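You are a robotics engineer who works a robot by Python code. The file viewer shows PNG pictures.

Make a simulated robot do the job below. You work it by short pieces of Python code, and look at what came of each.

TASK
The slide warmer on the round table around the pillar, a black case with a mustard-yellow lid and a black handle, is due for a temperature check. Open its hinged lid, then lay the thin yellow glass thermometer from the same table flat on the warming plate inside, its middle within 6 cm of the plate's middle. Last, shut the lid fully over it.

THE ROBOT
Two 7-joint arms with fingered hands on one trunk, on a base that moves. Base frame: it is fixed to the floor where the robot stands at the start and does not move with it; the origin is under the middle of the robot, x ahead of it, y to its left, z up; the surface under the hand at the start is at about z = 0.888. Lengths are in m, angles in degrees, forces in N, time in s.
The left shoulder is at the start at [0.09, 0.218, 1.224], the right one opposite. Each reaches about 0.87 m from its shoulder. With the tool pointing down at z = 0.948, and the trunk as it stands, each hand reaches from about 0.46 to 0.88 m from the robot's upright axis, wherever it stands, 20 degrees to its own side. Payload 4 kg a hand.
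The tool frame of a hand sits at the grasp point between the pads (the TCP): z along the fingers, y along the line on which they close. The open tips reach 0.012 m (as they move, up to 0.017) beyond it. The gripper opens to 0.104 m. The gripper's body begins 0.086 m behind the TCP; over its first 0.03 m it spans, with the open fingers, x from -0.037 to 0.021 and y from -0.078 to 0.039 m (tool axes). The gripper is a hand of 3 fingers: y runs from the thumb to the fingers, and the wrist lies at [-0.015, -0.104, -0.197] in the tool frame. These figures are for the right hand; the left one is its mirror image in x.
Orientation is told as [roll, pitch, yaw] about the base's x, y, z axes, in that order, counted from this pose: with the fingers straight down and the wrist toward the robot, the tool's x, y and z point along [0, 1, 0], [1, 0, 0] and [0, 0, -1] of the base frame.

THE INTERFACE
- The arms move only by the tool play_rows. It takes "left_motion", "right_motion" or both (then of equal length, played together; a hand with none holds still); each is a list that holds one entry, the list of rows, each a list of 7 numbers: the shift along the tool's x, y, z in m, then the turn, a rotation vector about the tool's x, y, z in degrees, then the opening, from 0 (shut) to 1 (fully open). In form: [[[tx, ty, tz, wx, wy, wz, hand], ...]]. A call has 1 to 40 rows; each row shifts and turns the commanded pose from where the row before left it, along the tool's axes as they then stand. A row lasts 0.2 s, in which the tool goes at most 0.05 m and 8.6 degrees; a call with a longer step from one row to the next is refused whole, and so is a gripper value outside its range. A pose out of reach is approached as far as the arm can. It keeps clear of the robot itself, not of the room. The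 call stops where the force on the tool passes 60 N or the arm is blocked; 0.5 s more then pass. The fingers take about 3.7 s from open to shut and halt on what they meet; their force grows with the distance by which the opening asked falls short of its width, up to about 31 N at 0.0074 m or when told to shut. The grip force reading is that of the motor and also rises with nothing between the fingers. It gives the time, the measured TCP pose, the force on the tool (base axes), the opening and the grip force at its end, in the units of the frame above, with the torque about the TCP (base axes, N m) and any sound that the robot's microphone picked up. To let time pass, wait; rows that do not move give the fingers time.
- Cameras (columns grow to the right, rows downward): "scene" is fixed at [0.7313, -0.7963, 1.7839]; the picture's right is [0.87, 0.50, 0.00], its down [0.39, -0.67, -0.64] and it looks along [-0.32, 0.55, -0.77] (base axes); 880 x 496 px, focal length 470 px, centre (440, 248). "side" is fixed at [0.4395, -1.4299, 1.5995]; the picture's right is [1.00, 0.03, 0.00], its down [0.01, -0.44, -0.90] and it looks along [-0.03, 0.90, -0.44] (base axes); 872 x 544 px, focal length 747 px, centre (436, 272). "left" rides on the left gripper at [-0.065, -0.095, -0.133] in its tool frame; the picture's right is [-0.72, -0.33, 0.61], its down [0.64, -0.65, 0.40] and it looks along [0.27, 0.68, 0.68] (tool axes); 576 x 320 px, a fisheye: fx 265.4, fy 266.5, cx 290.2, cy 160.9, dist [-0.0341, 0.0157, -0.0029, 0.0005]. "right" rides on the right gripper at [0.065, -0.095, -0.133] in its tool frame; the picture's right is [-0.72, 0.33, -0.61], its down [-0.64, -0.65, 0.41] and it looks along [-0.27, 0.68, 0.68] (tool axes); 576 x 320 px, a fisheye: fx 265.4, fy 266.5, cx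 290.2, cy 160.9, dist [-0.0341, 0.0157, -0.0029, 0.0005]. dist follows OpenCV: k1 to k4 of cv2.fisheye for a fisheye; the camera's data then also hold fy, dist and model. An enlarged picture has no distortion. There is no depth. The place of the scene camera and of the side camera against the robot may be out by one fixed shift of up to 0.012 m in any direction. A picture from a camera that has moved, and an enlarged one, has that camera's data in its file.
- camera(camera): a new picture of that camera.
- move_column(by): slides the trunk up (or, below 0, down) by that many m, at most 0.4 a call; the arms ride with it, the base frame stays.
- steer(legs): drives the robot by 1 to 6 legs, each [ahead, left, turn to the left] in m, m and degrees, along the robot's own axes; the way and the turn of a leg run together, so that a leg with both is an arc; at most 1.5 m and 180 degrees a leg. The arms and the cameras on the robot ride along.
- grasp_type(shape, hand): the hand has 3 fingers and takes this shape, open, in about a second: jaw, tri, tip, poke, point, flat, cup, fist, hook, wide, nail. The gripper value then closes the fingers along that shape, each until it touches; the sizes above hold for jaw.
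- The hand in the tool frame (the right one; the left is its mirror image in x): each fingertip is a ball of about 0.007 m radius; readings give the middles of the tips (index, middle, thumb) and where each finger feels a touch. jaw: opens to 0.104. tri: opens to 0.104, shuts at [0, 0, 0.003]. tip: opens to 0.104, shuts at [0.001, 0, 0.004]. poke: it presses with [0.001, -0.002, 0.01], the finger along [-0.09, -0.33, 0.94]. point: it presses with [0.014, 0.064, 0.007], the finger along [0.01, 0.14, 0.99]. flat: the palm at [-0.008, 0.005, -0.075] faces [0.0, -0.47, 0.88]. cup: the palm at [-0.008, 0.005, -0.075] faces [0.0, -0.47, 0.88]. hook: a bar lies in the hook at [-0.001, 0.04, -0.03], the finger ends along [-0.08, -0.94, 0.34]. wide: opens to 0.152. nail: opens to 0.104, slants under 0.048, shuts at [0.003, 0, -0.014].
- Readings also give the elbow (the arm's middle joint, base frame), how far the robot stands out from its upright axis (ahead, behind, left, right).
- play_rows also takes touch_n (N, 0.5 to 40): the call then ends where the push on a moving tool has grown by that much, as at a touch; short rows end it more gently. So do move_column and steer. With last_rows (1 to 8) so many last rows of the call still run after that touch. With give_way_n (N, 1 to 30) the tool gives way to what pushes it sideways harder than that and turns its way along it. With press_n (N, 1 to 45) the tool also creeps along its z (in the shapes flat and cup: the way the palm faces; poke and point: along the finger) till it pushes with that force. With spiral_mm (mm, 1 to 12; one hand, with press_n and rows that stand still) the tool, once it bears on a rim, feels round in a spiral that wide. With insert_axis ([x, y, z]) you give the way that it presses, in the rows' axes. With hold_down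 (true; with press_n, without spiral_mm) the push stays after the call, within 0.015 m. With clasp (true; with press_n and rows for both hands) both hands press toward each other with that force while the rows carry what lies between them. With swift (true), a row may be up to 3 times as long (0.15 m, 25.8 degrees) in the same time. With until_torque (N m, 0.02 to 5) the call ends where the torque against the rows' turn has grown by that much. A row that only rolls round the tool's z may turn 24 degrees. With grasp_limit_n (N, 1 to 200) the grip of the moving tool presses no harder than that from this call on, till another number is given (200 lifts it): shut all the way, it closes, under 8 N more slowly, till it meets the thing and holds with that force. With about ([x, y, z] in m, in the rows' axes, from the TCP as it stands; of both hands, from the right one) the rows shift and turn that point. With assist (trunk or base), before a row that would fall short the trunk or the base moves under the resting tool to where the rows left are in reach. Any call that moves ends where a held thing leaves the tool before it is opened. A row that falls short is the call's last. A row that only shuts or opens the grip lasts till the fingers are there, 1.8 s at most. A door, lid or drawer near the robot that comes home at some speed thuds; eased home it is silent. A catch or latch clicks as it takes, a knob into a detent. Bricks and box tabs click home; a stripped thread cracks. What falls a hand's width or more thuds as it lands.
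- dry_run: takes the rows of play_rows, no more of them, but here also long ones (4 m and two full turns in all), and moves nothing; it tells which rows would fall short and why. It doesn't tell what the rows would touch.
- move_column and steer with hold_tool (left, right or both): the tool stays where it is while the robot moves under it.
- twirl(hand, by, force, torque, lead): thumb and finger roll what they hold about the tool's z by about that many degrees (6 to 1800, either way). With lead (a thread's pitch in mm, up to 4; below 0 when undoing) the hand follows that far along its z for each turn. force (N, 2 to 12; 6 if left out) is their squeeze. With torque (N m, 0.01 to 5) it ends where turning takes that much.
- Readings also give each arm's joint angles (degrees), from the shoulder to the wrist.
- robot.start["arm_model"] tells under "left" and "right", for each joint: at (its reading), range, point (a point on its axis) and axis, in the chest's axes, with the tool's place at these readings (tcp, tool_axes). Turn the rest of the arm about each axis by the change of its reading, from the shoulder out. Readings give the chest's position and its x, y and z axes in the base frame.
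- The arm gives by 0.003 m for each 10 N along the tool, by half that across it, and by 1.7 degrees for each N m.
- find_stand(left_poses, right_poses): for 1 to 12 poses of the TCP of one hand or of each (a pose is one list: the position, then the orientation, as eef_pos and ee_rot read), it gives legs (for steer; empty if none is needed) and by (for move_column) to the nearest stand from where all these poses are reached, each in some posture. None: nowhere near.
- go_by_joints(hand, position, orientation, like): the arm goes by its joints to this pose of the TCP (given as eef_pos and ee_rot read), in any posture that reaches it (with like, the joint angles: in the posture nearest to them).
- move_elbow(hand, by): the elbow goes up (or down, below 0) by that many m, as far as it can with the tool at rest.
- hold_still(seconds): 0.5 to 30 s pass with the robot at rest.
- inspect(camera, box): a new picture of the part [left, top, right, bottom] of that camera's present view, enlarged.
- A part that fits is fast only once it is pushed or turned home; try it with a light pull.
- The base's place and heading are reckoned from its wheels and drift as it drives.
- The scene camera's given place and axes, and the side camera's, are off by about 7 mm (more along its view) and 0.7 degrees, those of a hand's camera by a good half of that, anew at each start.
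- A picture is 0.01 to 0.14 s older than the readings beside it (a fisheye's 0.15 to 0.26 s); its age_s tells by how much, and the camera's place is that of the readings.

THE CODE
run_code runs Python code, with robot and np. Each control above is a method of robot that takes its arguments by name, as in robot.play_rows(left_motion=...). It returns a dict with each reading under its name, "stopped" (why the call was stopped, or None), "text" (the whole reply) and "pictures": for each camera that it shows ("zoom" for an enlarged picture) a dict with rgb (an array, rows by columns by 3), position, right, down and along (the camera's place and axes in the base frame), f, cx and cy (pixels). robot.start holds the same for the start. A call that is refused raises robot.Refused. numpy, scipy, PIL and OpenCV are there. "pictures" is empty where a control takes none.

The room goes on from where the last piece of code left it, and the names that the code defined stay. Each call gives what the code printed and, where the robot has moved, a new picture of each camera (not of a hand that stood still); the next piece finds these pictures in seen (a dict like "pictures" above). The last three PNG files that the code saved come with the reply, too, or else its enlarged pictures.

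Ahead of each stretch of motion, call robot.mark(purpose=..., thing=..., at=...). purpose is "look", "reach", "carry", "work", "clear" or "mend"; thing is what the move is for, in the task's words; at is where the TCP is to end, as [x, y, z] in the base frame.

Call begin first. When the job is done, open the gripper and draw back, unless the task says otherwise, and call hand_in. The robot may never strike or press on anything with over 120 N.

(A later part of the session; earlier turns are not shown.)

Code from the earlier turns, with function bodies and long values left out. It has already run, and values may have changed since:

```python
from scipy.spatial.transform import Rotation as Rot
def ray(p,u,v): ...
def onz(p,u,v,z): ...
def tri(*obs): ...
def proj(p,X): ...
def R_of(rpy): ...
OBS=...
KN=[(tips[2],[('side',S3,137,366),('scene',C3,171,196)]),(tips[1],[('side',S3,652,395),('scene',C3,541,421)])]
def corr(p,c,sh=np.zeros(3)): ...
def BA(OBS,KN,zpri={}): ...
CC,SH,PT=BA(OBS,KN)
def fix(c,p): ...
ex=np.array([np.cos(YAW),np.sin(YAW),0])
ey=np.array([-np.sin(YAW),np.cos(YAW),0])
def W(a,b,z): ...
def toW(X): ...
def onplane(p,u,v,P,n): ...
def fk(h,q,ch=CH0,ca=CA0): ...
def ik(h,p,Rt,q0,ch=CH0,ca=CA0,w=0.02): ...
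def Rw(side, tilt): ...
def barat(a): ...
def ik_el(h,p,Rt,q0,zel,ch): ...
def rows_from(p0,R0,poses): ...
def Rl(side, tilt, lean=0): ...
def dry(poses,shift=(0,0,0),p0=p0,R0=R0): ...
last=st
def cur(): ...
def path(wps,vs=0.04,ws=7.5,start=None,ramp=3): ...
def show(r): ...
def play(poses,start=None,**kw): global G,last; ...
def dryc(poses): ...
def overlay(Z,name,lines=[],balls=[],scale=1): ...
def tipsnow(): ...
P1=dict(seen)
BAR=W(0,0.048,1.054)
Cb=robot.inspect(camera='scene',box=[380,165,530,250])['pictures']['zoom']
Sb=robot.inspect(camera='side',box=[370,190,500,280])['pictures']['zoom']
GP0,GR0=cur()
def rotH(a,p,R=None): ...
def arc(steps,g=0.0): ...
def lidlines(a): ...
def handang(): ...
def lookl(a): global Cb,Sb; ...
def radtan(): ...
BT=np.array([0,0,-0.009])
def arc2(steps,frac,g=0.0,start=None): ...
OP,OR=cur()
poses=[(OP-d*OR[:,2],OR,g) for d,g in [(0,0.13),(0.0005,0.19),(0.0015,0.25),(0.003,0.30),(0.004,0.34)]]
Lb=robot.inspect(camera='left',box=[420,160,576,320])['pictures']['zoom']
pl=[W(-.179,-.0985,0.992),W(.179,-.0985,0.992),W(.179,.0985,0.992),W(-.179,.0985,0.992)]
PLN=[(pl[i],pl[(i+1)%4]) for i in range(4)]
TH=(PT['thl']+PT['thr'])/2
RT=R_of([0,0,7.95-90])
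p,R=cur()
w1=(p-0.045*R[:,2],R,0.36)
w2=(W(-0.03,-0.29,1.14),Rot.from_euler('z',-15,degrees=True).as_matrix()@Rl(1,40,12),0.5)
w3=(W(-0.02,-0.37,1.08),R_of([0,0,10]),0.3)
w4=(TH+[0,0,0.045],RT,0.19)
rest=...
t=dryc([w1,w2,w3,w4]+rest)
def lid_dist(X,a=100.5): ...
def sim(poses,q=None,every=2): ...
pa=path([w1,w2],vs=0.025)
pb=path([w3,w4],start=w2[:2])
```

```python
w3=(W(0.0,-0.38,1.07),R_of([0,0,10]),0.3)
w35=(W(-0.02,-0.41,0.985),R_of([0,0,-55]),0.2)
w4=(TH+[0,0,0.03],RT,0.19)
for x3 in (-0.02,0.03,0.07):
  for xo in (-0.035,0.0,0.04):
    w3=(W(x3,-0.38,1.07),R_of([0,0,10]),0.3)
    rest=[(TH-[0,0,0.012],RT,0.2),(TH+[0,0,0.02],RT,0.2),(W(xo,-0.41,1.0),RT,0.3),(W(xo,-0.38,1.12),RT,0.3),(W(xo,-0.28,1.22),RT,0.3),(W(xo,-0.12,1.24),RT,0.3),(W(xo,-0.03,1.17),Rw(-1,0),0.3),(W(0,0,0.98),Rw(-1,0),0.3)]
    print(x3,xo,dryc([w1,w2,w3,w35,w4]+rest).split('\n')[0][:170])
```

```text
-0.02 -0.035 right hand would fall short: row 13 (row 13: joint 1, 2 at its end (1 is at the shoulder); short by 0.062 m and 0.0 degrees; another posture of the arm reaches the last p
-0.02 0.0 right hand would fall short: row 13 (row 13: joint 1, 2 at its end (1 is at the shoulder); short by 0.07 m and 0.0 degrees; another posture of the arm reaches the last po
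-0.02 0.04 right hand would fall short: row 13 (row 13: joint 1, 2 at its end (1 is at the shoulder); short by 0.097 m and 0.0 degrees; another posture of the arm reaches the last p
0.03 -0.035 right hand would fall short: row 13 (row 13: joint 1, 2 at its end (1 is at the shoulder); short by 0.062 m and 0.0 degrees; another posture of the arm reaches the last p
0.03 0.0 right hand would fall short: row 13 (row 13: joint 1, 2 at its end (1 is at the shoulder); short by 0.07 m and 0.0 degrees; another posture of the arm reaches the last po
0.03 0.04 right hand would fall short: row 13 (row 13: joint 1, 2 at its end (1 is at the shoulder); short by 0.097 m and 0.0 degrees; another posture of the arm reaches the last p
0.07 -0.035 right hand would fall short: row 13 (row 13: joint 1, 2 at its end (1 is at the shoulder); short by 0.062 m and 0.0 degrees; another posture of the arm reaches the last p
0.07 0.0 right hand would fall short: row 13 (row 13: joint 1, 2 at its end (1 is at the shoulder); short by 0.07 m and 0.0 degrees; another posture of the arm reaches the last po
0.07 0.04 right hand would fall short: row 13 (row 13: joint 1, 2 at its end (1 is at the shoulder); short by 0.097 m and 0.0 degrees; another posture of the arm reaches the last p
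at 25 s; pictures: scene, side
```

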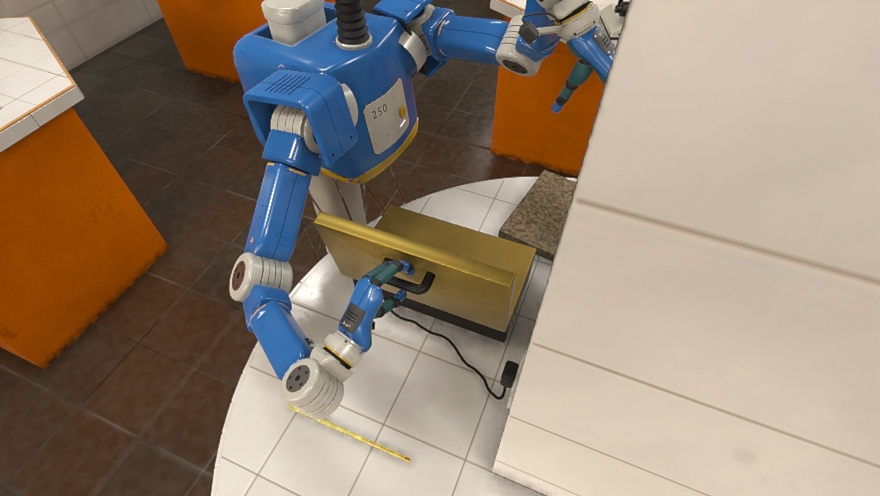

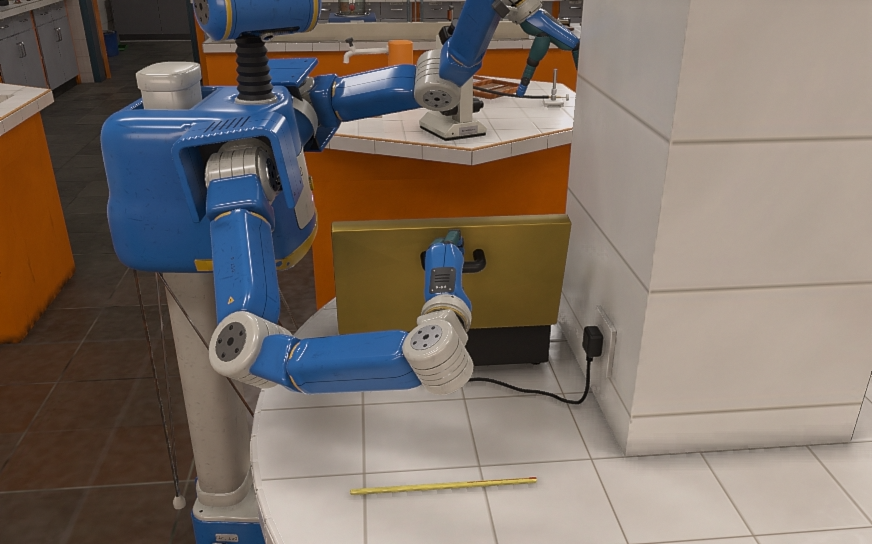

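```python
w3=(W(0.0,-0.38,1.07),R_of([0,0,10]),0.3)
def sft(L,s): return [(p-np.array(s),R,g) for p,R,g in L]
pick=[w3,w35,w4,(TH-[0,0,0.012],RT,0.2),(TH+[0,0,0.02],RT,0.2)]
def carry(xo=-0.02,yw=0,xe=0,ye=0):
    Ry=R_of([0,0,-82+yw])
    return [(W(xo,-0.41,1.0),RT,0.3),(W(xo,-0.38,1.12),Ry,0.3),(W(xo,-0.28,1.22),Ry,0.3),(W(xo,-0.12,1.23),Ry,0.3),(W(xo,-0.03,1.17),Rw(-1,0),0.3),(W(xe,ye,0.975),Rw(-1,0),0.3)]
def d1(L): return dryc(L).split('\n')[0][:150]
for s in [(-0.03,0,0),(-0.06,0,0),(-0.1,0,0),(0,0,0.05),(0,0,0.1),(0,0,0.15),(0,0,-0.04)]:
    print(s,d1([w1,w2]+sft(pick+carry(),s)))
for xe,ye in [(0.02,0),(0,-0.015),(0.02,-0.015)]:
    print(xe,ye,d1([w1,w2]+pick+carry(xe=xe,ye=ye)))
print('early',d1([w1,w2]+pick+[(TH+[0,0,0.2],Rw(-1,0),0.3),(W(0,-0.25,1.23),Rw(-1,0),0.3),(W(0,-0.1,1.24),Rw(-1,0),0.3),(W(0,0,1.15),Rw(-1,0),0.3),(W(0,0,0.99),Rw(-1,0),0.3)]))
print(robot.find_stand(right_poses=[[*map(float,W(0,0,0.98)),0,0,-82.6],[*map(float,TH-[0,0,0.012]),0,0,-82]])['text'])
```

```text
(-0.03, 0, 0) right hand would fall short: row 13 (row 13: joint 1, 2 at its end (1 is at the shoulder); short by 0.092 m and 0.0 degrees; another posture of the ar
(-0.06, 0, 0) every row is in reach
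(-0.1, 0, 0) every row is in reach
(0, 0, 0.05) every row is in reach
(0, 0, 0.1) every row is in reach
(0, 0, 0.15) every row is in reach
(0, 0, -0.04) right hand would fall short: row 13 (row 13: joint 1, 2 at its end (1 is at the shoulder); short by 0.039 m and 0.0 degrees; another posture of the ar
0.02 0 right hand would fall short: row 13 (row 13: joint 1, 2 at its end (1 is at the shoulder); short by 0.081 m and 0.0 degrees; another posture of the ar
0 -0.015 right hand would fall short: row 13 (row 13: joint 1, 2 at its end (1 is at the shoulder); short by 0.05 m and 0.0 degrees; another posture of the arm
0.02 -0.015 right hand would fall short: row 13 (row 13: joint 1, 2 at its end (1 is at the shoulder); short by 0.064 m and 0.0 degrees; another posture of the ar
early right hand would fall short: row 12 (row 12: joint 1, 2 at its end (1 is at the shoulder); short by 0.088 m and 0.0 degrees; another posture of the ar
legs: []
by: 0.0
at 25 s; pictures: scene, side
```

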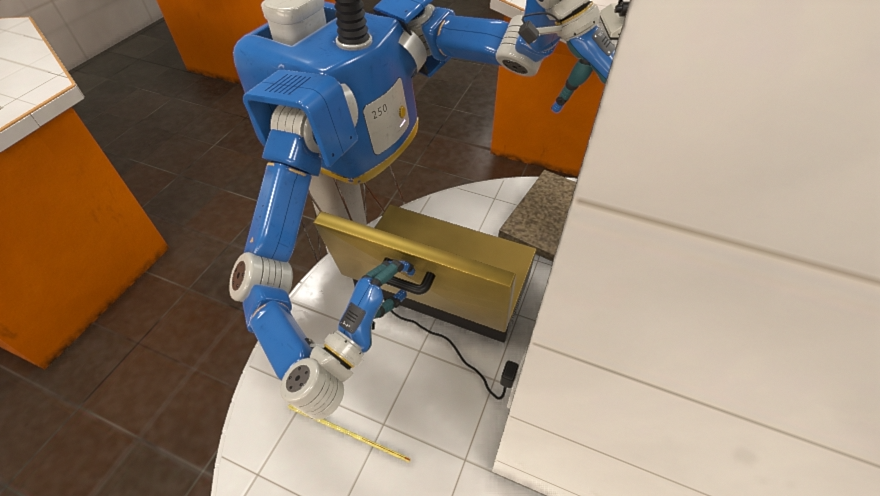

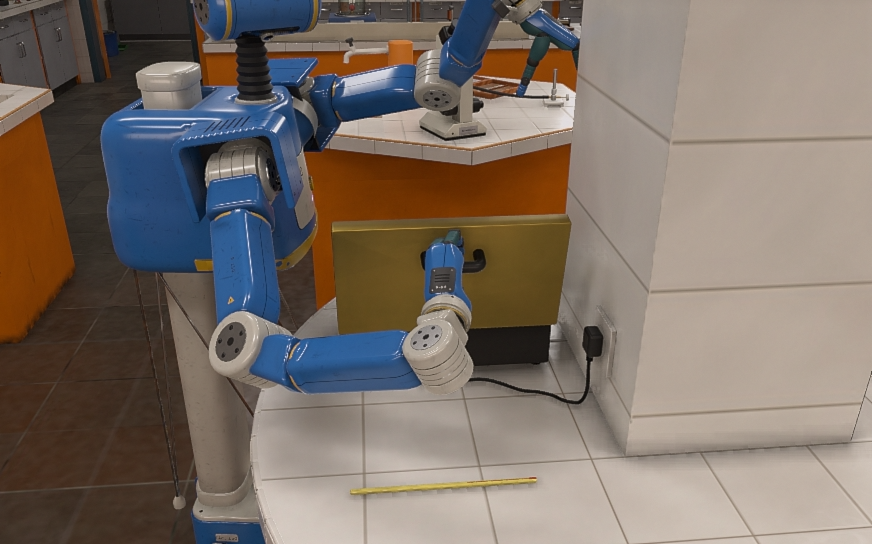

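```python
back=[(W(0,-0.03,1.17),Rw(-1,0),0.3),(W(0,-0.12,1.24),R_of([0,0,-60]),0.3),(W(0,-0.27,1.22),R_of([0,0,10]),0.3),w2,w1,(OP,OR,0.3)]+[(*rotH(a,GP0,GR0),0) for a in range(85,-6,-15)]
t=d1([w1,w2]+sft(pick+carry()+back,(0,0,0.1)));print(t)
if t.startswith('every'):
    w2b=(W(-0.03,-0.29,1.12),w2[1],0.5)
    r=play(path([w1,w2b],vs=0.025))
    if not r['stopped']:
        robot.mark(purpose='reach',thing='thin yellow glass thermometer',at=[float(a) for a in TH])
        last=robot.move_column(by=0.10);show(last)
        last=robot.grasp_type(shape='nail',hand='right');show(last);G=1.0
        w3=(W(0.0,-0.39,1.09),R_of([0,0,10]),0.5)
        w35=(W(-0.02,-0.415,0.985),R_of([0,0,-55]),0.2)
        pb=path([w3,w35,w4]);print(len(pb));print(d1(pb+pick[3:]+carry()));sim(pb,every=3)
```

```text
right hand would fall short: row 17, 18, 19, 20, 21, 22, 23 (row 17: joint 3, 5 at its end (1 is at the shoulder); short by 0.031 m and 28.0 degrees;
at 25 s; pictures: scene, side
```

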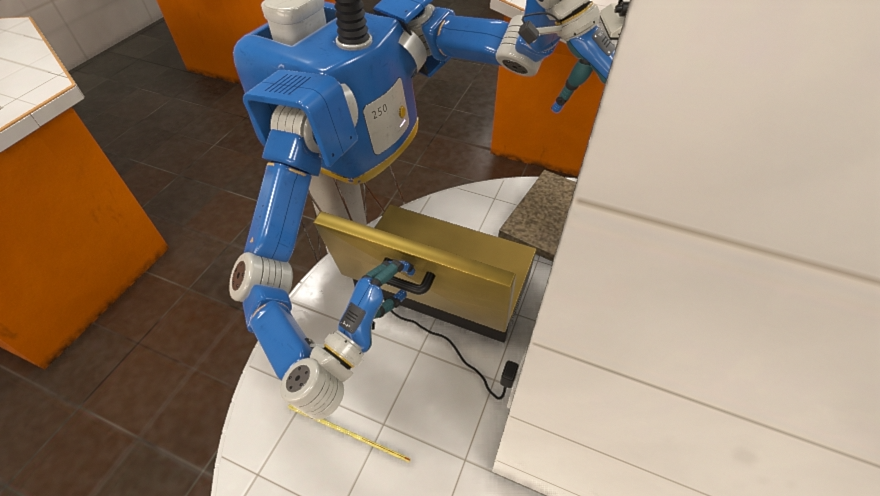

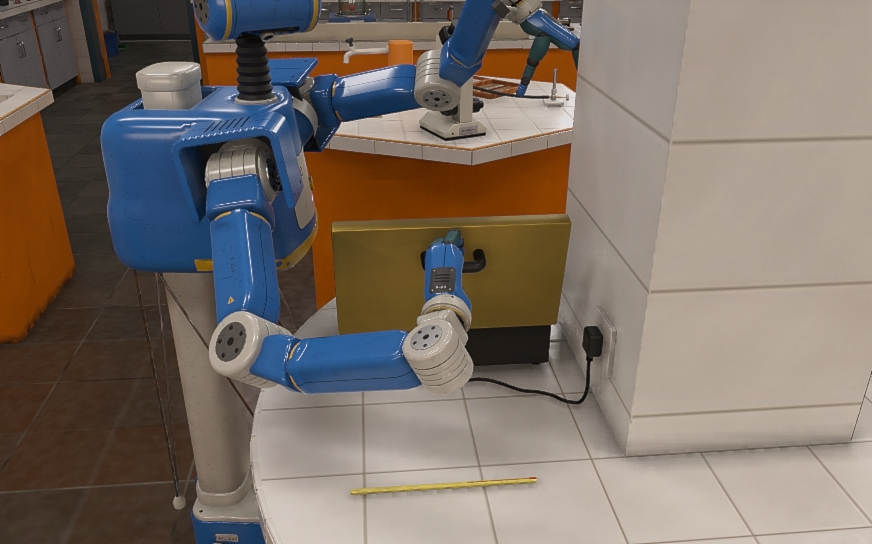

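```python
def barat(a): return rotH(a,BAR)
for dz in (0.06,0.1,0.15):
    up=[(W(0,-0.03,1.17),Rw(-1,0),0.3),(W(0,-0.12,1.24),Rw(-1,0),0.3)]
    for t1,t0,ln in [(80,0,0),(80,0,15),(75,-5,10)]:
        Rg=Rl(-1,t1,ln)
        b=up+[(W(0,-0.25,1.21),Rl(-1,45,ln),0.3),(barat(100.5)-0.05*Rg[:,2],Rg,0.3)]+[(barat(a),Rl(-1,t0+(t1-t0)*a/100,ln),0) for a in range(100,-1,-20)]
        print(dz,'side-1',t1,t0,ln,d1([w1,w2]+sft(pick+carry()+b,(0,0,dz))))
    b=up+[(W(0,-0.3,1.21),R_of([0,0,-60]),0.3),(W(0,-0.36,1.12),R_of([0,0,10]),0.3),w2,w1,(OP,OR,0.3)]+[(*rotH(a,GP0,GR0),0) for a in range(85,-6,-15)]
    print(dz,'side+1',d1([w1,w2]+sft(pick+carry()+b,(0,0,dz))))
for s in [(-0.06,0,0),(-0.09,0,0)]:
    print(s,d1([w1,w2]+sft(pick+carry()+back,s)))
```

```text
0.06 side-1 80 0 0 every row is in reach
0.06 side-1 80 0 15 right hand would fall short: row 23 (row 23: joint 2, 7 at its end (1 is at the shoulder); short by 0.039 m and 11.0 degrees; another posture of the a
0.06 side-1 75 -5 10 right hand would fall short: row 23 (row 23: joint 3, 7 at its end (1 is at the shoulder); short by 0.036 m and 10.0 degrees; another posture of the a
0.06 side+1 right hand would fall short: row 18, 19, 20, 21, 22, 23 (row 18: joint 3, 5 at its end (1 is at the shoulder); short by 0.031 m and 33.0 degrees; anot
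0.1 side-1 80 0 0 every row is in reach
0.1 side-1 80 0 15 right hand would fall short: row 23 (row 23: joint 4, 6, 7 at its end (1 is at the shoulder); short by 0.041 m and 12.0 degrees; the last pose is in r
0.1 side-1 75 -5 10 right hand would fall short: row 23 (row 23: joint 6, 7 at its end (1 is at the shoulder); short by 0.044 m and 12.0 degrees; the last pose is in reac
0.1 side+1 right hand would fall short: row 18, 19, 20, 21, 22, 23, 24 (row 18: joint 3, 5 at its end (1 is at the shoulder); short by 0.042 m and 43.0 degrees; 
0.15 side-1 80 0 0 right hand would fall short: row 23 (row 23: joint 6, 7 at its end (1 is at the shoulder); short by 0.004 m and 1.0 degrees; another posture of the ar
0.15 side-1 80 0 15 right hand would fall short: row 23 (row 23: joint 6, 7 at its end (1 is at the shoulder); short by 0.035 m and 10.0 degrees; the last pose is in reac
0.15 side-1 75 -5 10 right hand would fall short: row 23 (row 23: joint 6, 7 at its end (1 is at the shoulder); short by 0.04 m and 12.0 degrees; the last pose is in reach
0.15 side+1 right hand would fall short: row 18, 19, 20, 21, 22, 23, 24 (row 18: joint 3, 5 at its end (1 is at the shoulder); short by 0.054 m and 56.0 degrees; 
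(-0.06, 0, 0) every row is in reach
(-0.09, 0, 0) every row is in reach
at 25 s; pictures: scene, side
```

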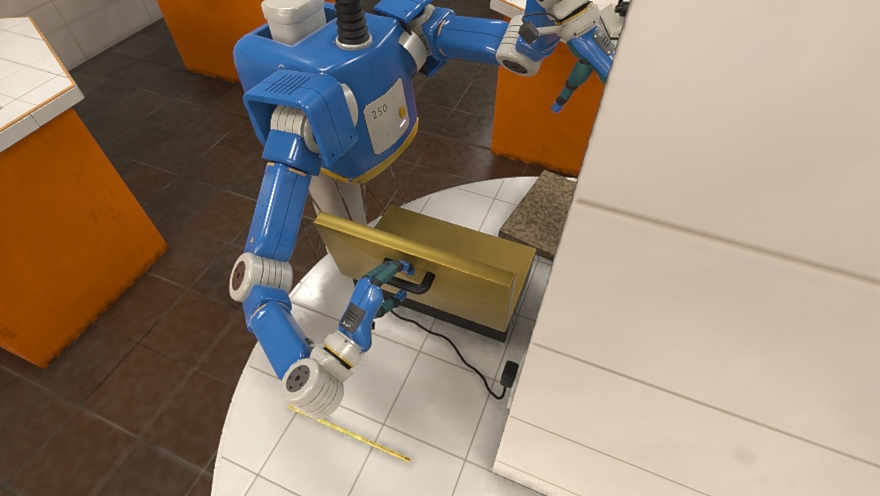

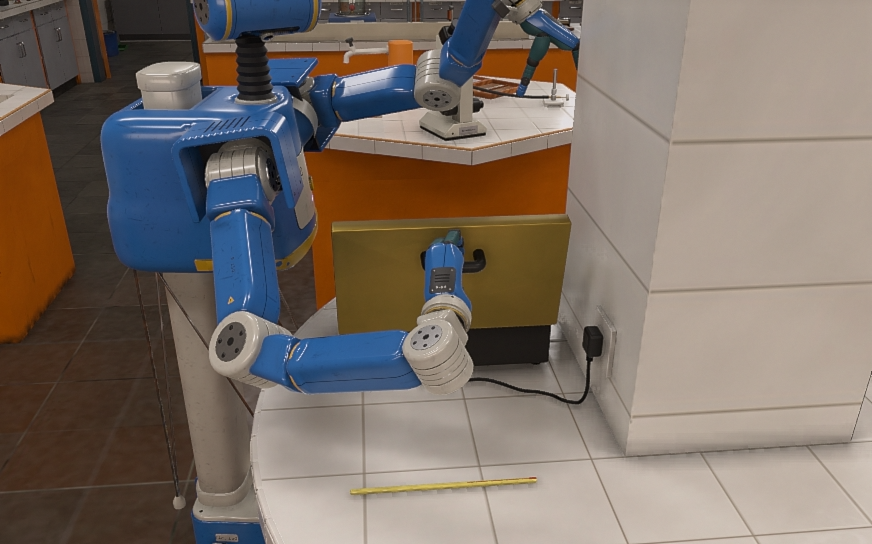

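```python
w2b=(W(-0.03,-0.29,1.11),w2[1],0.6)
r=play(path([w1,w2b],vs=0.025))
if not r['stopped']:
    robot.mark(purpose='reach',thing='thin yellow glass thermometer',at=[float(a) for a in TH])
    last=robot.move_column(by=0.08);show(last)
    last=robot.grasp_type(shape='nail',hand='right');show(last);G=1.0
    w3=(W(0.0,-0.39,1.09),R_of([0,0,10]),0.5)
    w35=(W(-0.02,-0.415,0.985),R_of([0,0,-55]),0.2)
    pb=path([w3,w35,w4]);print(len(pb));print(d1(pb+pick[3:]+carry()));sim(pb,every=3)
```

```text
stopped: None
{'clock': 27.7, 'eef_pos': [0.4202, -0.5204, 1.1089], 'ee_rot': [-11.6, -40.0, 81.7], 'wrist_force': [0.3, -0.4, -0.5], 'torque': [-0.01, -0.01, 0.01], 'opening': 0.0619, 'grasp_force': 0.1, 'shape': 'jaw', 'fingertips': [[0.0059, 0.0376, 0.0032], [-0.0108, 0.0387, 0.0041], [-0.0006, -0.0393, 0.0028]], 'joint angles': [6.6, 69.4, 27.9, 65.0, 138.1, -108.5, -82.5], 'elbow': [0.12, -0.5314, 1.1043], "right joints allow a turn about the tool's z of": [260.0, -20.0], 'trunk travel left (down, up)': [-0.615, 0.325], 'robot x, y, heading': [-0.0029, -0.0009, 0.0], 'chest position': [0.0023, -0.003, 1.1994]}
W: [-0.0309 -0.289   1.1089]
stopped: None
{'clock': 29.2, 'eef_pos': [0.4203, -0.5206, 1.1898], 'ee_rot': [-11.6, -40.0, 81.7], 'wrist_force': [0.8, 0.5, -0.1], 'torque': [0.05, -0.01, 0.01], 'opening': 0.0619, 'grasp_force': 0.0, 'shape': 'jaw', 'fingertips': [[0.0059, 0.0376, 0.0032], [-0.0108, 0.0387, 0.0041], [-0.0006, -0.0393, 0.0028]], 'joint angles': [6.4, 69.8, 27.3, 64.8, 138.7, -108.3, -82.9], 'elbow': [0.121, -0.5289, 1.1852], 'trunk travel left (down, up)': [-0.695, 0.245], 'robot x, y, heading': [-0.0029, -0.0009, 0.0], 'chest position': [0.0032, -0.0035, 1.2793]}
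W: [-0.0308 -0.2892  1.1898]
stopped: None
{'clock': 30.1, 'eef_pos': [0.4215, -0.5215, 1.1891], 'ee_rot': [-11.6, -40.0, 81.7], 'wrist_force': [0.1, -0.7, -1.0], 'torque': [0.03, -0.01, -0.02], 'opening': 0.0912, 'grasp_force': 0.1, 'shape': 'nail', 'fingertips': [[0.0007, 0.0583, 0.0025], [-0.0089, -0.0043, -0.0443], [-0.0011, -0.0588, 0.0018]], 'joint angles': [6.4, 69.8, 27.3, 64.9, 138.7, -108.2, -82.8], 'elbow': [0.1212, -0.5293, 1.1884], 'trunk travel left (down, up)': [-0.695, 0.245], 'robot x, y, heading': [-0.0029, -0.0009, 0.0], 'chest position': [0.003, -0.0035, 1.2793]}
W: [-0.0297 -0.2902  1.1891]
26
every row is in reach
0 [-0.0283 -0.2935  1.1871] [   7.   70.   26.   63.  138. -108.  -83.] 0.0 elb [-0.33 -0.26  1.19] wr [-0.11 -0.48  1.27] fore 0.196 cam 0.248 tcp 0.107
3 [-0.0171 -0.3214  1.1681] [  1.  73.  27.  66. 132. -97. -77.] 0.0 elb [-0.35 -0.26  1.2 ] wr [-0.13 -0.48  1.28] fore 0.212 cam 0.241 tcp 0.126
6 [-0.006  -0.3536  1.1407] [ -7.  76.  28.  72. 122. -82. -64.] 0.0 elb [-0.37 -0.26  1.21] wr [-0.13 -0.46  1.29] fore 0.226 cam 0.221 tcp 0.154
9 [-0.0003 -0.3784  1.1111] [-14.  81.  26.  79. 111. -68. -45.] 0.0 elb [-0.39 -0.27  1.24] wr [-0.12 -0.43  1.29] fore 0.228 cam 0.192 tcp 0.18
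12 [-0.0008 -0.3943  1.0798] [-20.  86.  21.  85.  98. -56. -18.] 0.0 elb [-0.4  -0.27  1.27] wr [-0.11 -0.4   1.28] fore 0.218 cam 0.15 tcp 0.202
15 [-0.0063 -0.4064  1.0467] [-26.  87.  19.  92.  79. -49.  17.] 0.0 elb [-0.41 -0.27  1.27] wr [-0.11 -0.37  1.24] fore 0.198 cam 0.115 tcp 0.222
18 [-0.0145 -0.414   1.0101] [-21.  86.  11.  95.  58. -54.  51.] 0.0 elb [-0.4  -0.27  1.26] wr [-0.09 -0.35  1.21] fore 0.168 cam 0.1 tcp 0.243
21 [-0.0241 -0.4107  0.9671] [-11.  79.   1.  97.  42. -69.  76.] 0.0 elb [-0.38 -0.26  1.22] wr [-0.07 -0.32  1.16] fore 0.123 cam 0.105 tcp 0.263
24 [-0.0344 -0.3887  0.9276] [ -5.  73.  -6.  97.  34. -82.  93.] 0.0 elb [-0.37 -0.26  1.18] wr [-0.05 -0.28  1.12] fore 0.086 cam 0.111 tcp 0.27
25 [-0.0356 -0.3859  0.923 ] [ -5.  72.  -6.  97.  33. -83.  95.] 0.0 elb [-0.37 -0.25  1.18] wr [-0.05 -0.28  1.12] fore 0.083 cam 0.113 tcp 0.269
at 30 s; pictures: scene, right, left, side
```

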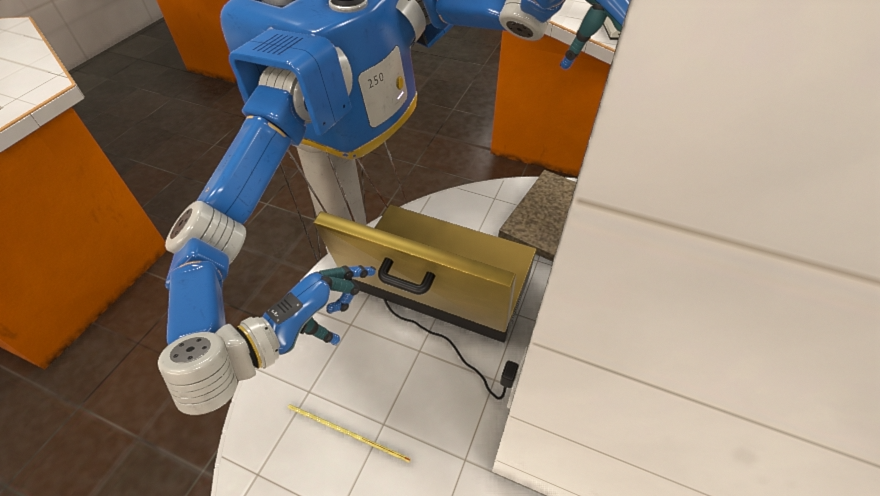

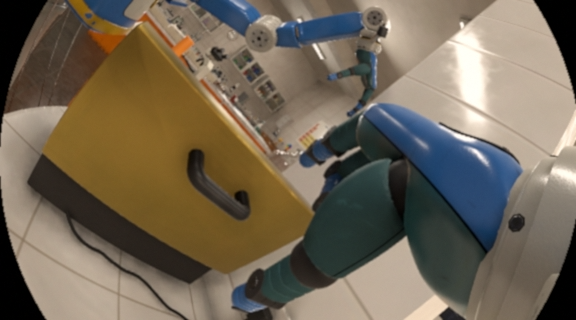

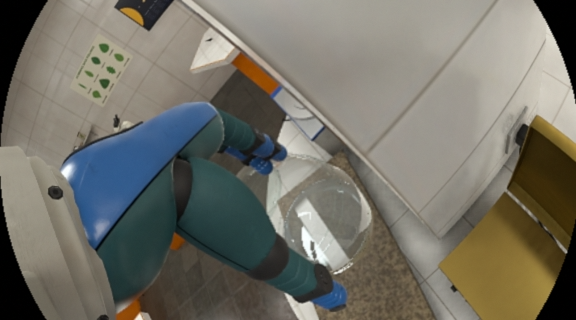

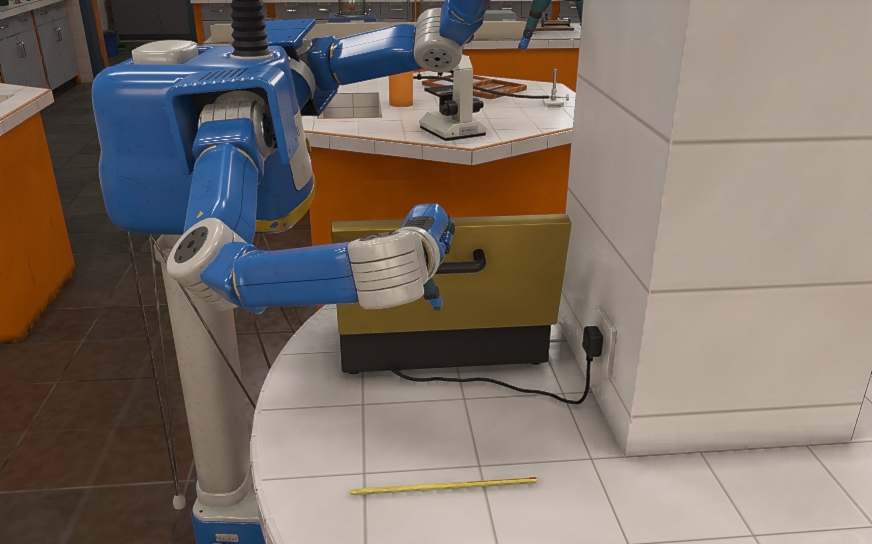

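```python
w4=(TH+[0,0,0.025]-0.003*RT[:,0]-0.004*ey,RT,0.2)
pb=path([w3,w35,w4])
r=play(pb)
THL=[(PT['thl']*[1,1,0]+[0,0,0.893],PT['thr']*[1,1,0]+[0,0,0.893])]
def lookt(lines=THL,sb=[335,410,555,544],cb=[265,365,455,472]):
    global Sb,Cb,Rb
    BL=[(t,0.007) for t in tipsnow()]
    Rb=robot.camera(camera='right')['pictures']['right'];overlay(fix('right',Rb),'a.png',lines,BL,2)
    Sb=robot.inspect(camera='side',box=sb)['pictures']['zoom'];overlay(fix('side',Sb),'b.png',lines,BL)
    Cb=robot.inspect(camera='scene',box=cb)['pictures']['zoom'];overlay(fix('scene',Cb),'c.png',lines,BL)
lookt()
```

```text
stopped: None
{'clock': 37.9, 'eef_pos': [0.425, -0.6192, 0.9189], 'ee_rot': [0.3, 0.1, -81.8], 'wrist_force': [0.1, -0.5, -0.2], 'torque': [-0.01, 0.0, 0.0], 'opening': 0.02, 'grasp_force': 0.1, 'shape': 'nail', 'fingertips': [[0.0027, 0.0172, -0.0131], [-0.0095, -0.0035, -0.0471], [0.0038, -0.0187, -0.0148]], 'joint angles': [-4.7, 78.8, -12.6, 98.2, 38.2, -78.5, 100.5], 'elbow': [0.084, -0.5356, 1.2092], "right joints allow a turn about the tool's z of": [130.0, -60.0], 'trunk travel left (down, up)': [-0.695, 0.245], 'robot x, y, heading': [-0.0029, -0.0009, 0.0], 'chest position': [0.003, -0.0033, 1.2793]}
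W: [-0.0388 -0.3876  0.9189]
at 38 s; pictures: scene, right, side, a.png, b.png, c.png
```

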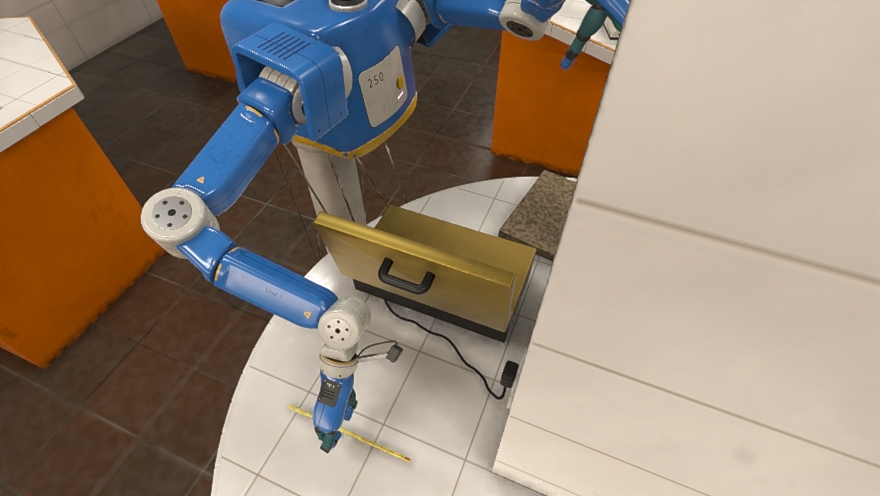

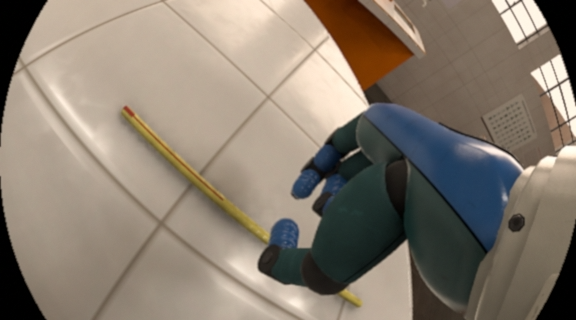

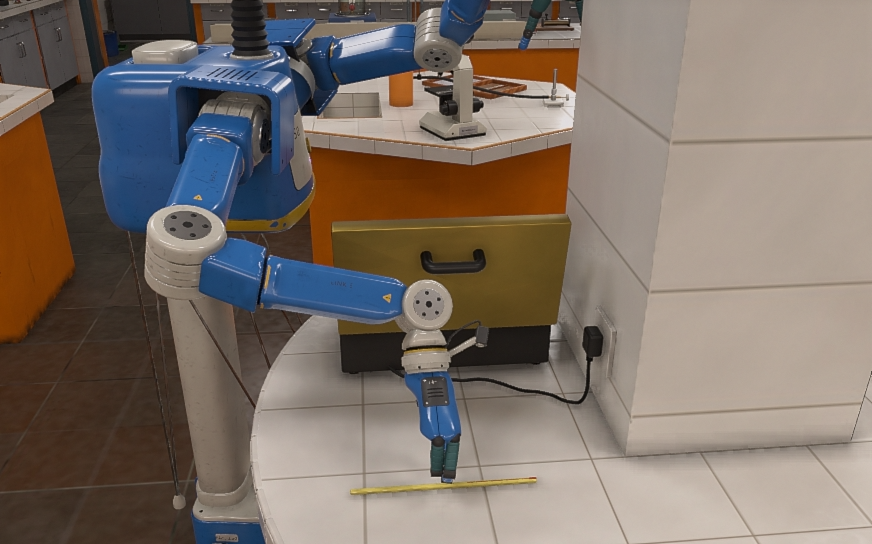

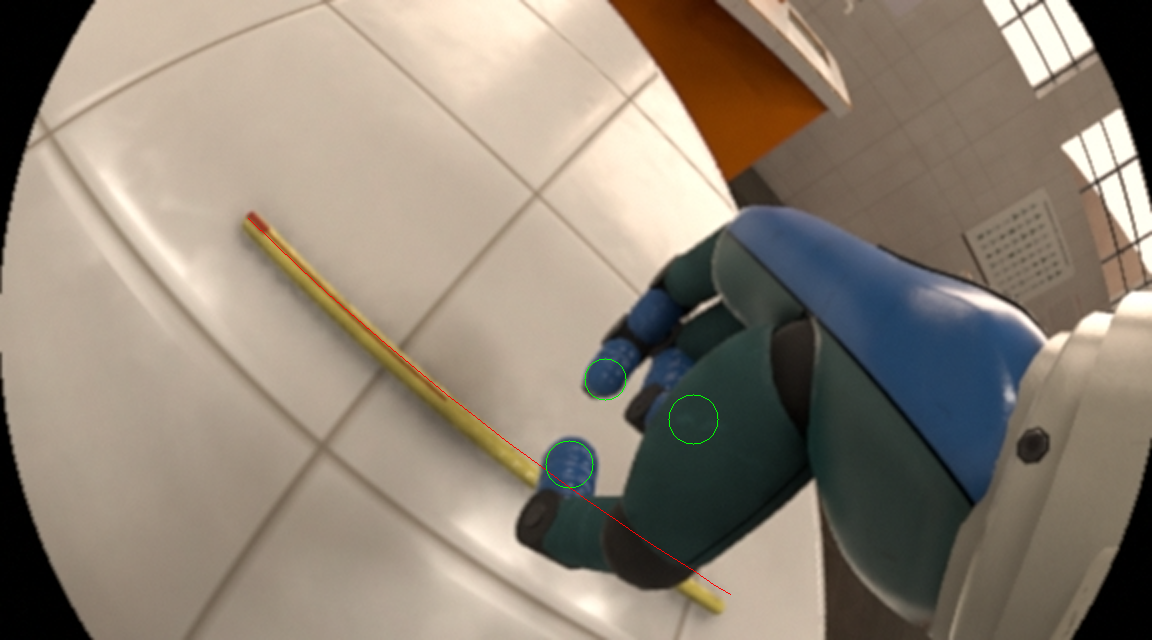

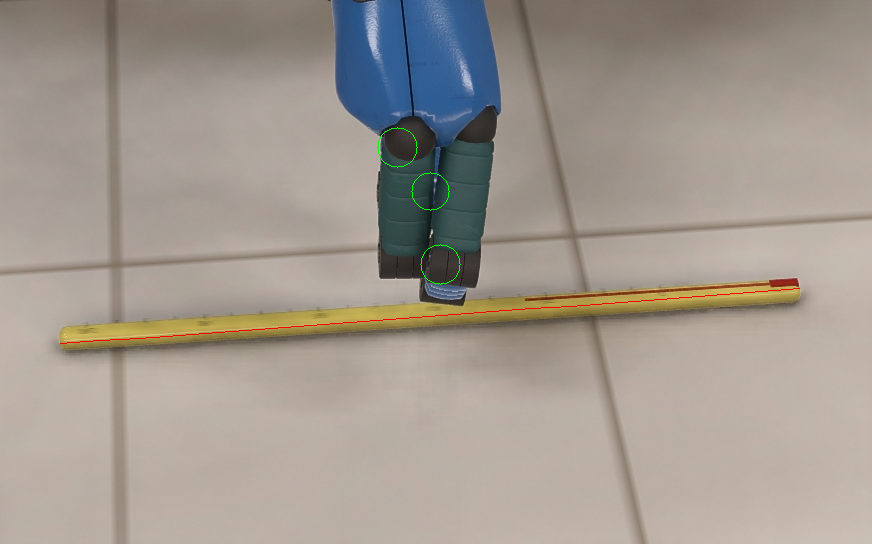

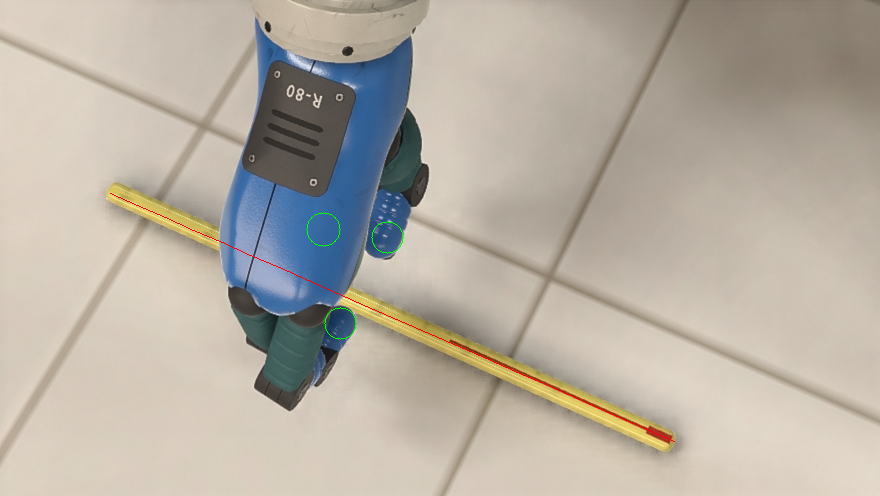

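```python
tp=tipsnow()
OBS['thr'].append(('right',Rb,123.7,107.7));OBS['thl'].append(('right',Rb,361.3,304.2));OBS['t2'].append(('right',Rb,162.2,221.7))
OBS['lfl'].append(('right',P1['right'],151,27))
KN+=[(tp[2],[('scene',Cb,384,240),('right',Rb,284.5,231.3)]),(tp[0],[('scene',Cb,339,325),('right',Rb,302,188.7)])]
CC,SH,PT=BA(OBS,KN,{'t1':(0.888,0.001),'t2':(0.888,0.001),'thl':(0.892,0.001),'thr':(0.892,0.001)})
for k,v in CC.items():print(k,v[:3].round(4),np.degrees(v[3:]).round(2))
for k,v in PT.items():print(k,toW(v))
Rf=fix('right',Rb)
for u in[(123.7,107.7),(245,219),(262,232.5),(361.3,304.2)]: print(toW(onz(Rf,*u,0.892)))
print('tips mid',toW((tp[0]+tp[2])/2))
```

```text
cost 19.016652196092352 175
side [-0.0005 -0.0043  0.0011] [ 0.17  0.12 -0.08]
scene [ 0.0017 -0.0006  0.0024] [ 0.29 -0.33 -0.  ]
left [-0.0001 -0.0009  0.0001] [ 0.06 -0.   -0.03]
right [ 0.0003 -0.002  -0.0005] [ 0.3  -0.25 -0.06]
lfl [-0.1795  0.0983  1.0174]
lfr [0.1785 0.0984 1.0178]
lnr [ 0.1782 -0.0986  1.0169]
lnl [-0.1789 -0.0979  1.0175]
bnl [-0.1796 -0.0979  0.8995]
bnr [ 0.1783 -0.0964  0.8983]
postl [-0.0412  0.0485  1.0181]
postr [0.0396 0.049  1.0182]
bar [-0.0008  0.052   1.0529]
seaml [-0.1794 -0.0999  0.991 ]
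seamr [ 0.1785 -0.0993  0.9916]
thl [-0.1662 -0.3839  0.8913]
thr [ 0.0938 -0.3846  0.8921]
t1 [-0.1463 -0.3451  0.8885]
t2 [ 0.02   -0.3449  0.8884]
[ 0.0936 -0.3859  0.892 ]
[-0.0247 -0.3837  0.892 ]
[-0.041  -0.3834  0.892 ]
[-0.1641 -0.3799  0.892 ]
tips mid [-0.0357 -0.3868  0.9329]
at 38 s; pictures: none, as the robot has not moved
```

```python
TH=W(-0.036,-0.3842,0.892);RT=R_of([0,0,7.2-90])
TM=np.array([0.0032,-0.0007,0])
tgt=TH-RT@TM;tgt[2]=0.8875
p,R=cur()
r=play(path([(tgt+[0,0,0.015],RT,0.2),(tgt,RT,0.2)],vs=0.005,ramp=1),touch_n=3)
tp=tipsnow();print('tips mid',toW((tp[0]+tp[2])/2))
p,R=cur()
r=play([(p,R,0.2)]*5,press_n=3)
THL=[(PT['thl'],PT['thr'])]
lookt(THL)
```

```text
stopped: None
{'clock': 40.2, 'eef_pos': [0.4249, -0.6156, 0.8872], 'ee_rot': [-0.4, 0.1, -82.9], 'wrist_force': [-0.5, 0.5, -0.4], 'torque': [-0.03, -0.02, -0.01], 'opening': 0.02, 'grasp_force': 0.1, 'shape': 'nail', 'fingertips': [[0.0027, 0.0172, -0.0131], [-0.0095, -0.0035, -0.0471], [0.0038, -0.0187, -0.0148]], 'joint angles': [-2.5, 74.7, -16.0, 95.2, 34.5, -78.3, 101.2], 'elbow': [0.0897, -0.532, 1.188], "right joints allow a turn about the tool's z of": [120.0, -60.0], 'trunk travel left (down, up)': [-0.695, 0.245], 'robot x, y, heading': [-0.0029, -0.0009, 0.0], 'chest position': [0.003, -0.0031, 1.2793]}
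W: [-0.0385 -0.384   0.8872]
tips mid [-0.0351 -0.3833  0.9011]
stopped: None
{'clock': 41.4, 'eef_pos': [0.425, -0.6181, 0.8819], 'ee_rot': [-0.4, 0.0, -82.9], 'wrist_force': [-0.2, 0.2, 0.6], 'mean force': [0.05, -0.24, 0.05], 'torque': [-0.02, -0.02, 0.02], 'opening': 0.02, 'grasp_force': 0.1, 'shape': 'nail', 'fingertips': [[0.0027, 0.0172, -0.0131], [-0.0095, -0.0035, -0.0471], [0.0038, -0.0187, -0.0148]], 'touch': [[0.0062, 0.0133, -0.0062], None, None], 'joint angles': [-2.2, 74.0, -16.5, 94.6, 33.8, -78.0, 101.2], 'elbow': [0.0927, -0.531, 1.181], "right joints allow a turn about the tool's z of": [120.0, -60.0], 'trunk travel left (down, up)': [-0.695, 0.245], 'robot x, y, heading': [-0.0029, -0.0009, 0.0], 'chest position': [0.0029, -0.0031, 1.2793]}
W: [-0.0387 -0.3865  0.8819]
at 41 s; pictures: scene, right, side, a.png, b.png, c.png
```

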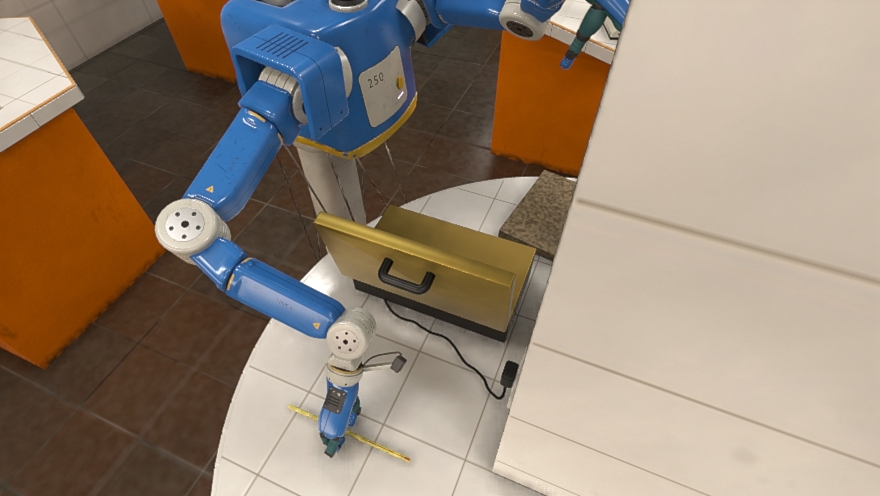

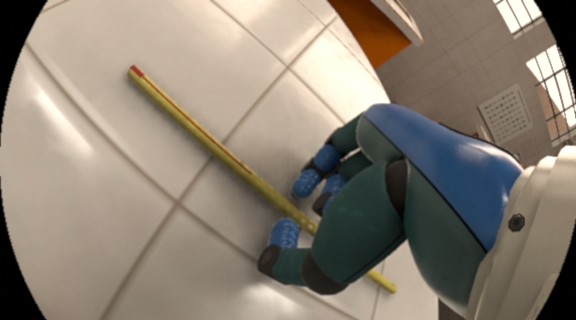

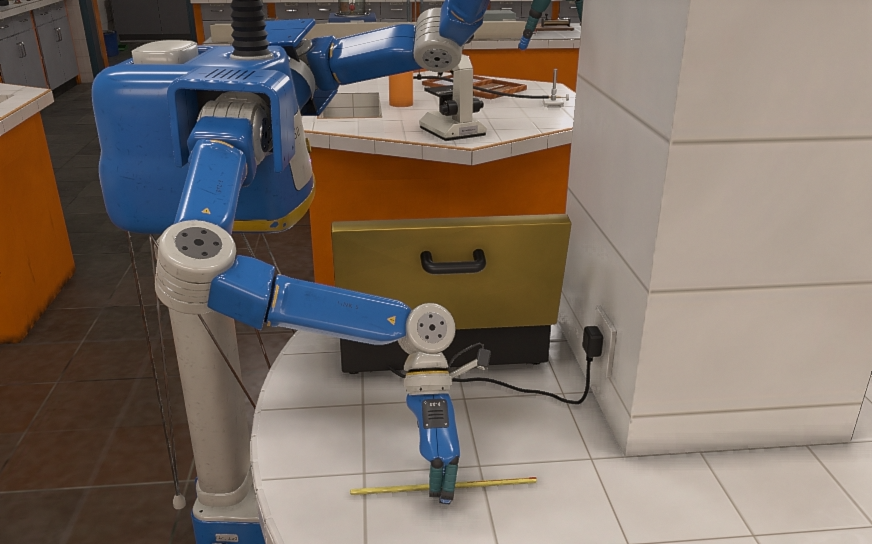

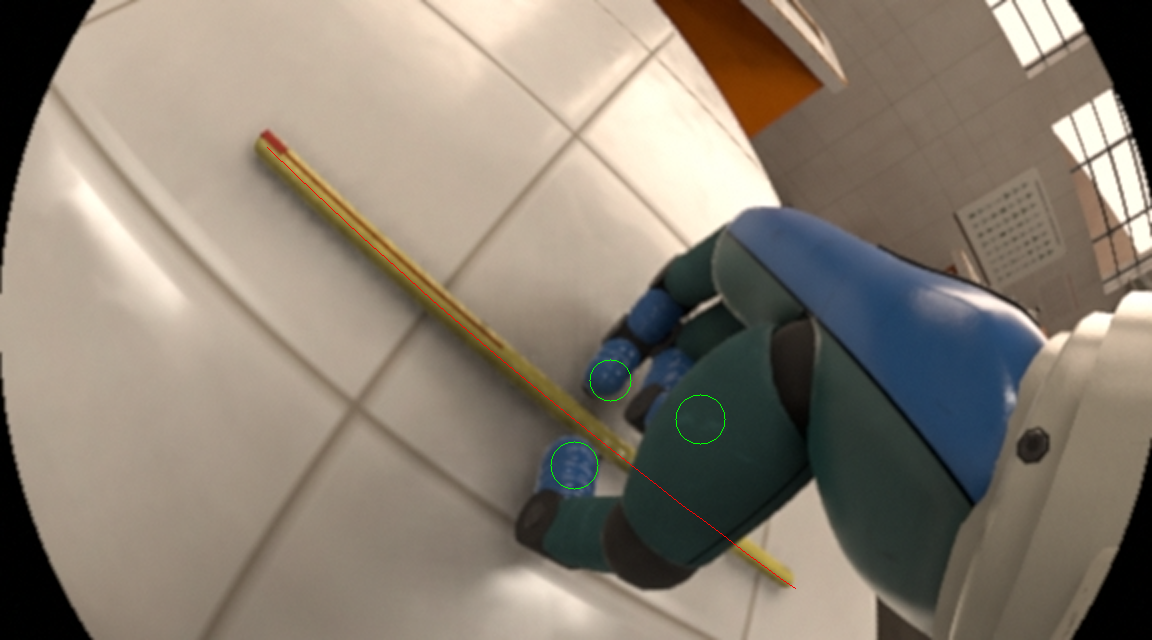

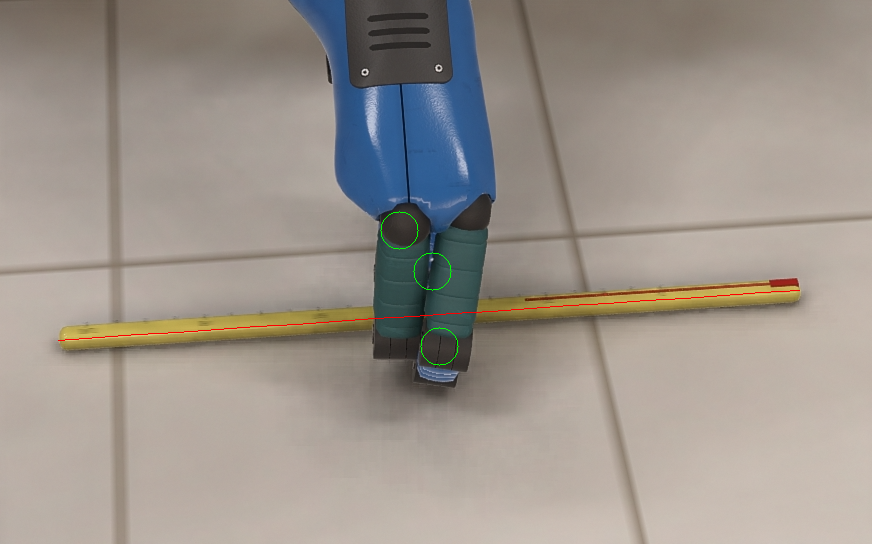

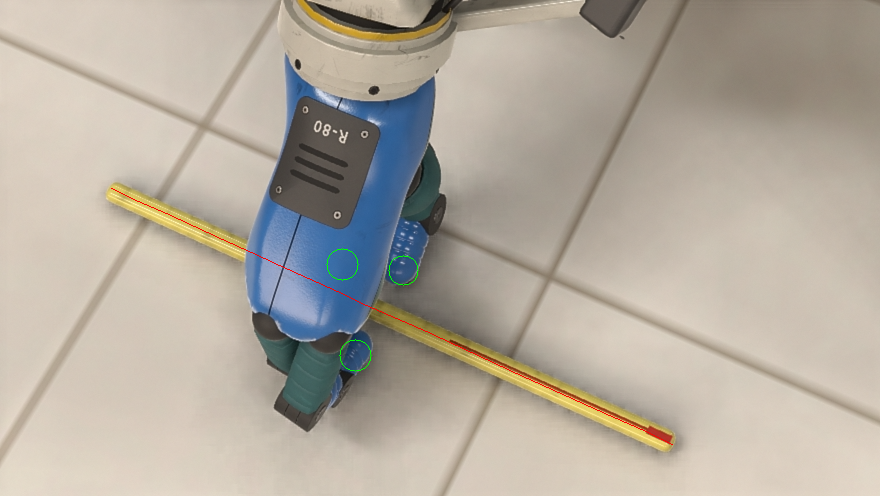

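```python
p,R=cur()
r=play([(p,R,0.2)]*2+[(p,R,0.0)]*4,press_n=3,grasp_limit_n=5)
lookt(THL)
```

```text
stopped: None
{'clock': 43.8, 'eef_pos': [0.4247, -0.6178, 0.8814], 'ee_rot': [-0.3, 0.0, -82.9], 'wrist_force': [-0.5, -1.4, 4.9], 'mean force': [0.18, -0.76, 2.81], 'torque': [-0.02, -0.01, -0.02], 'opening': 0.0049, 'grasp_force': 5.3, 'shape': 'nail', 'fingertips': [[0.004, 0.0078, -0.0146], [-0.0087, -0.0039, -0.0553], [0.0019, -0.0112, -0.0167]], 'touch': [[0.0045, 0.0066, -0.0094], None, [0.0021, -0.005, -0.0134]], 'joint angles': [-2.2, 73.8, -16.5, 94.5, 33.6, -77.9, 101.3], 'elbow': [0.0911, -0.5291, 1.1805], "right joints allow a turn about the tool's z of": [120.0, -60.0], 'trunk travel left (down, up)': [-0.695, 0.245], 'robot x, y, heading': [-0.0029, -0.0009, 0.0], 'chest position': [0.0021, -0.0018, 1.2796]}
W: [-0.039  -0.3861  0.8814]
at 44 s; pictures: scene, right, side, a.png, b.png, c.png
```

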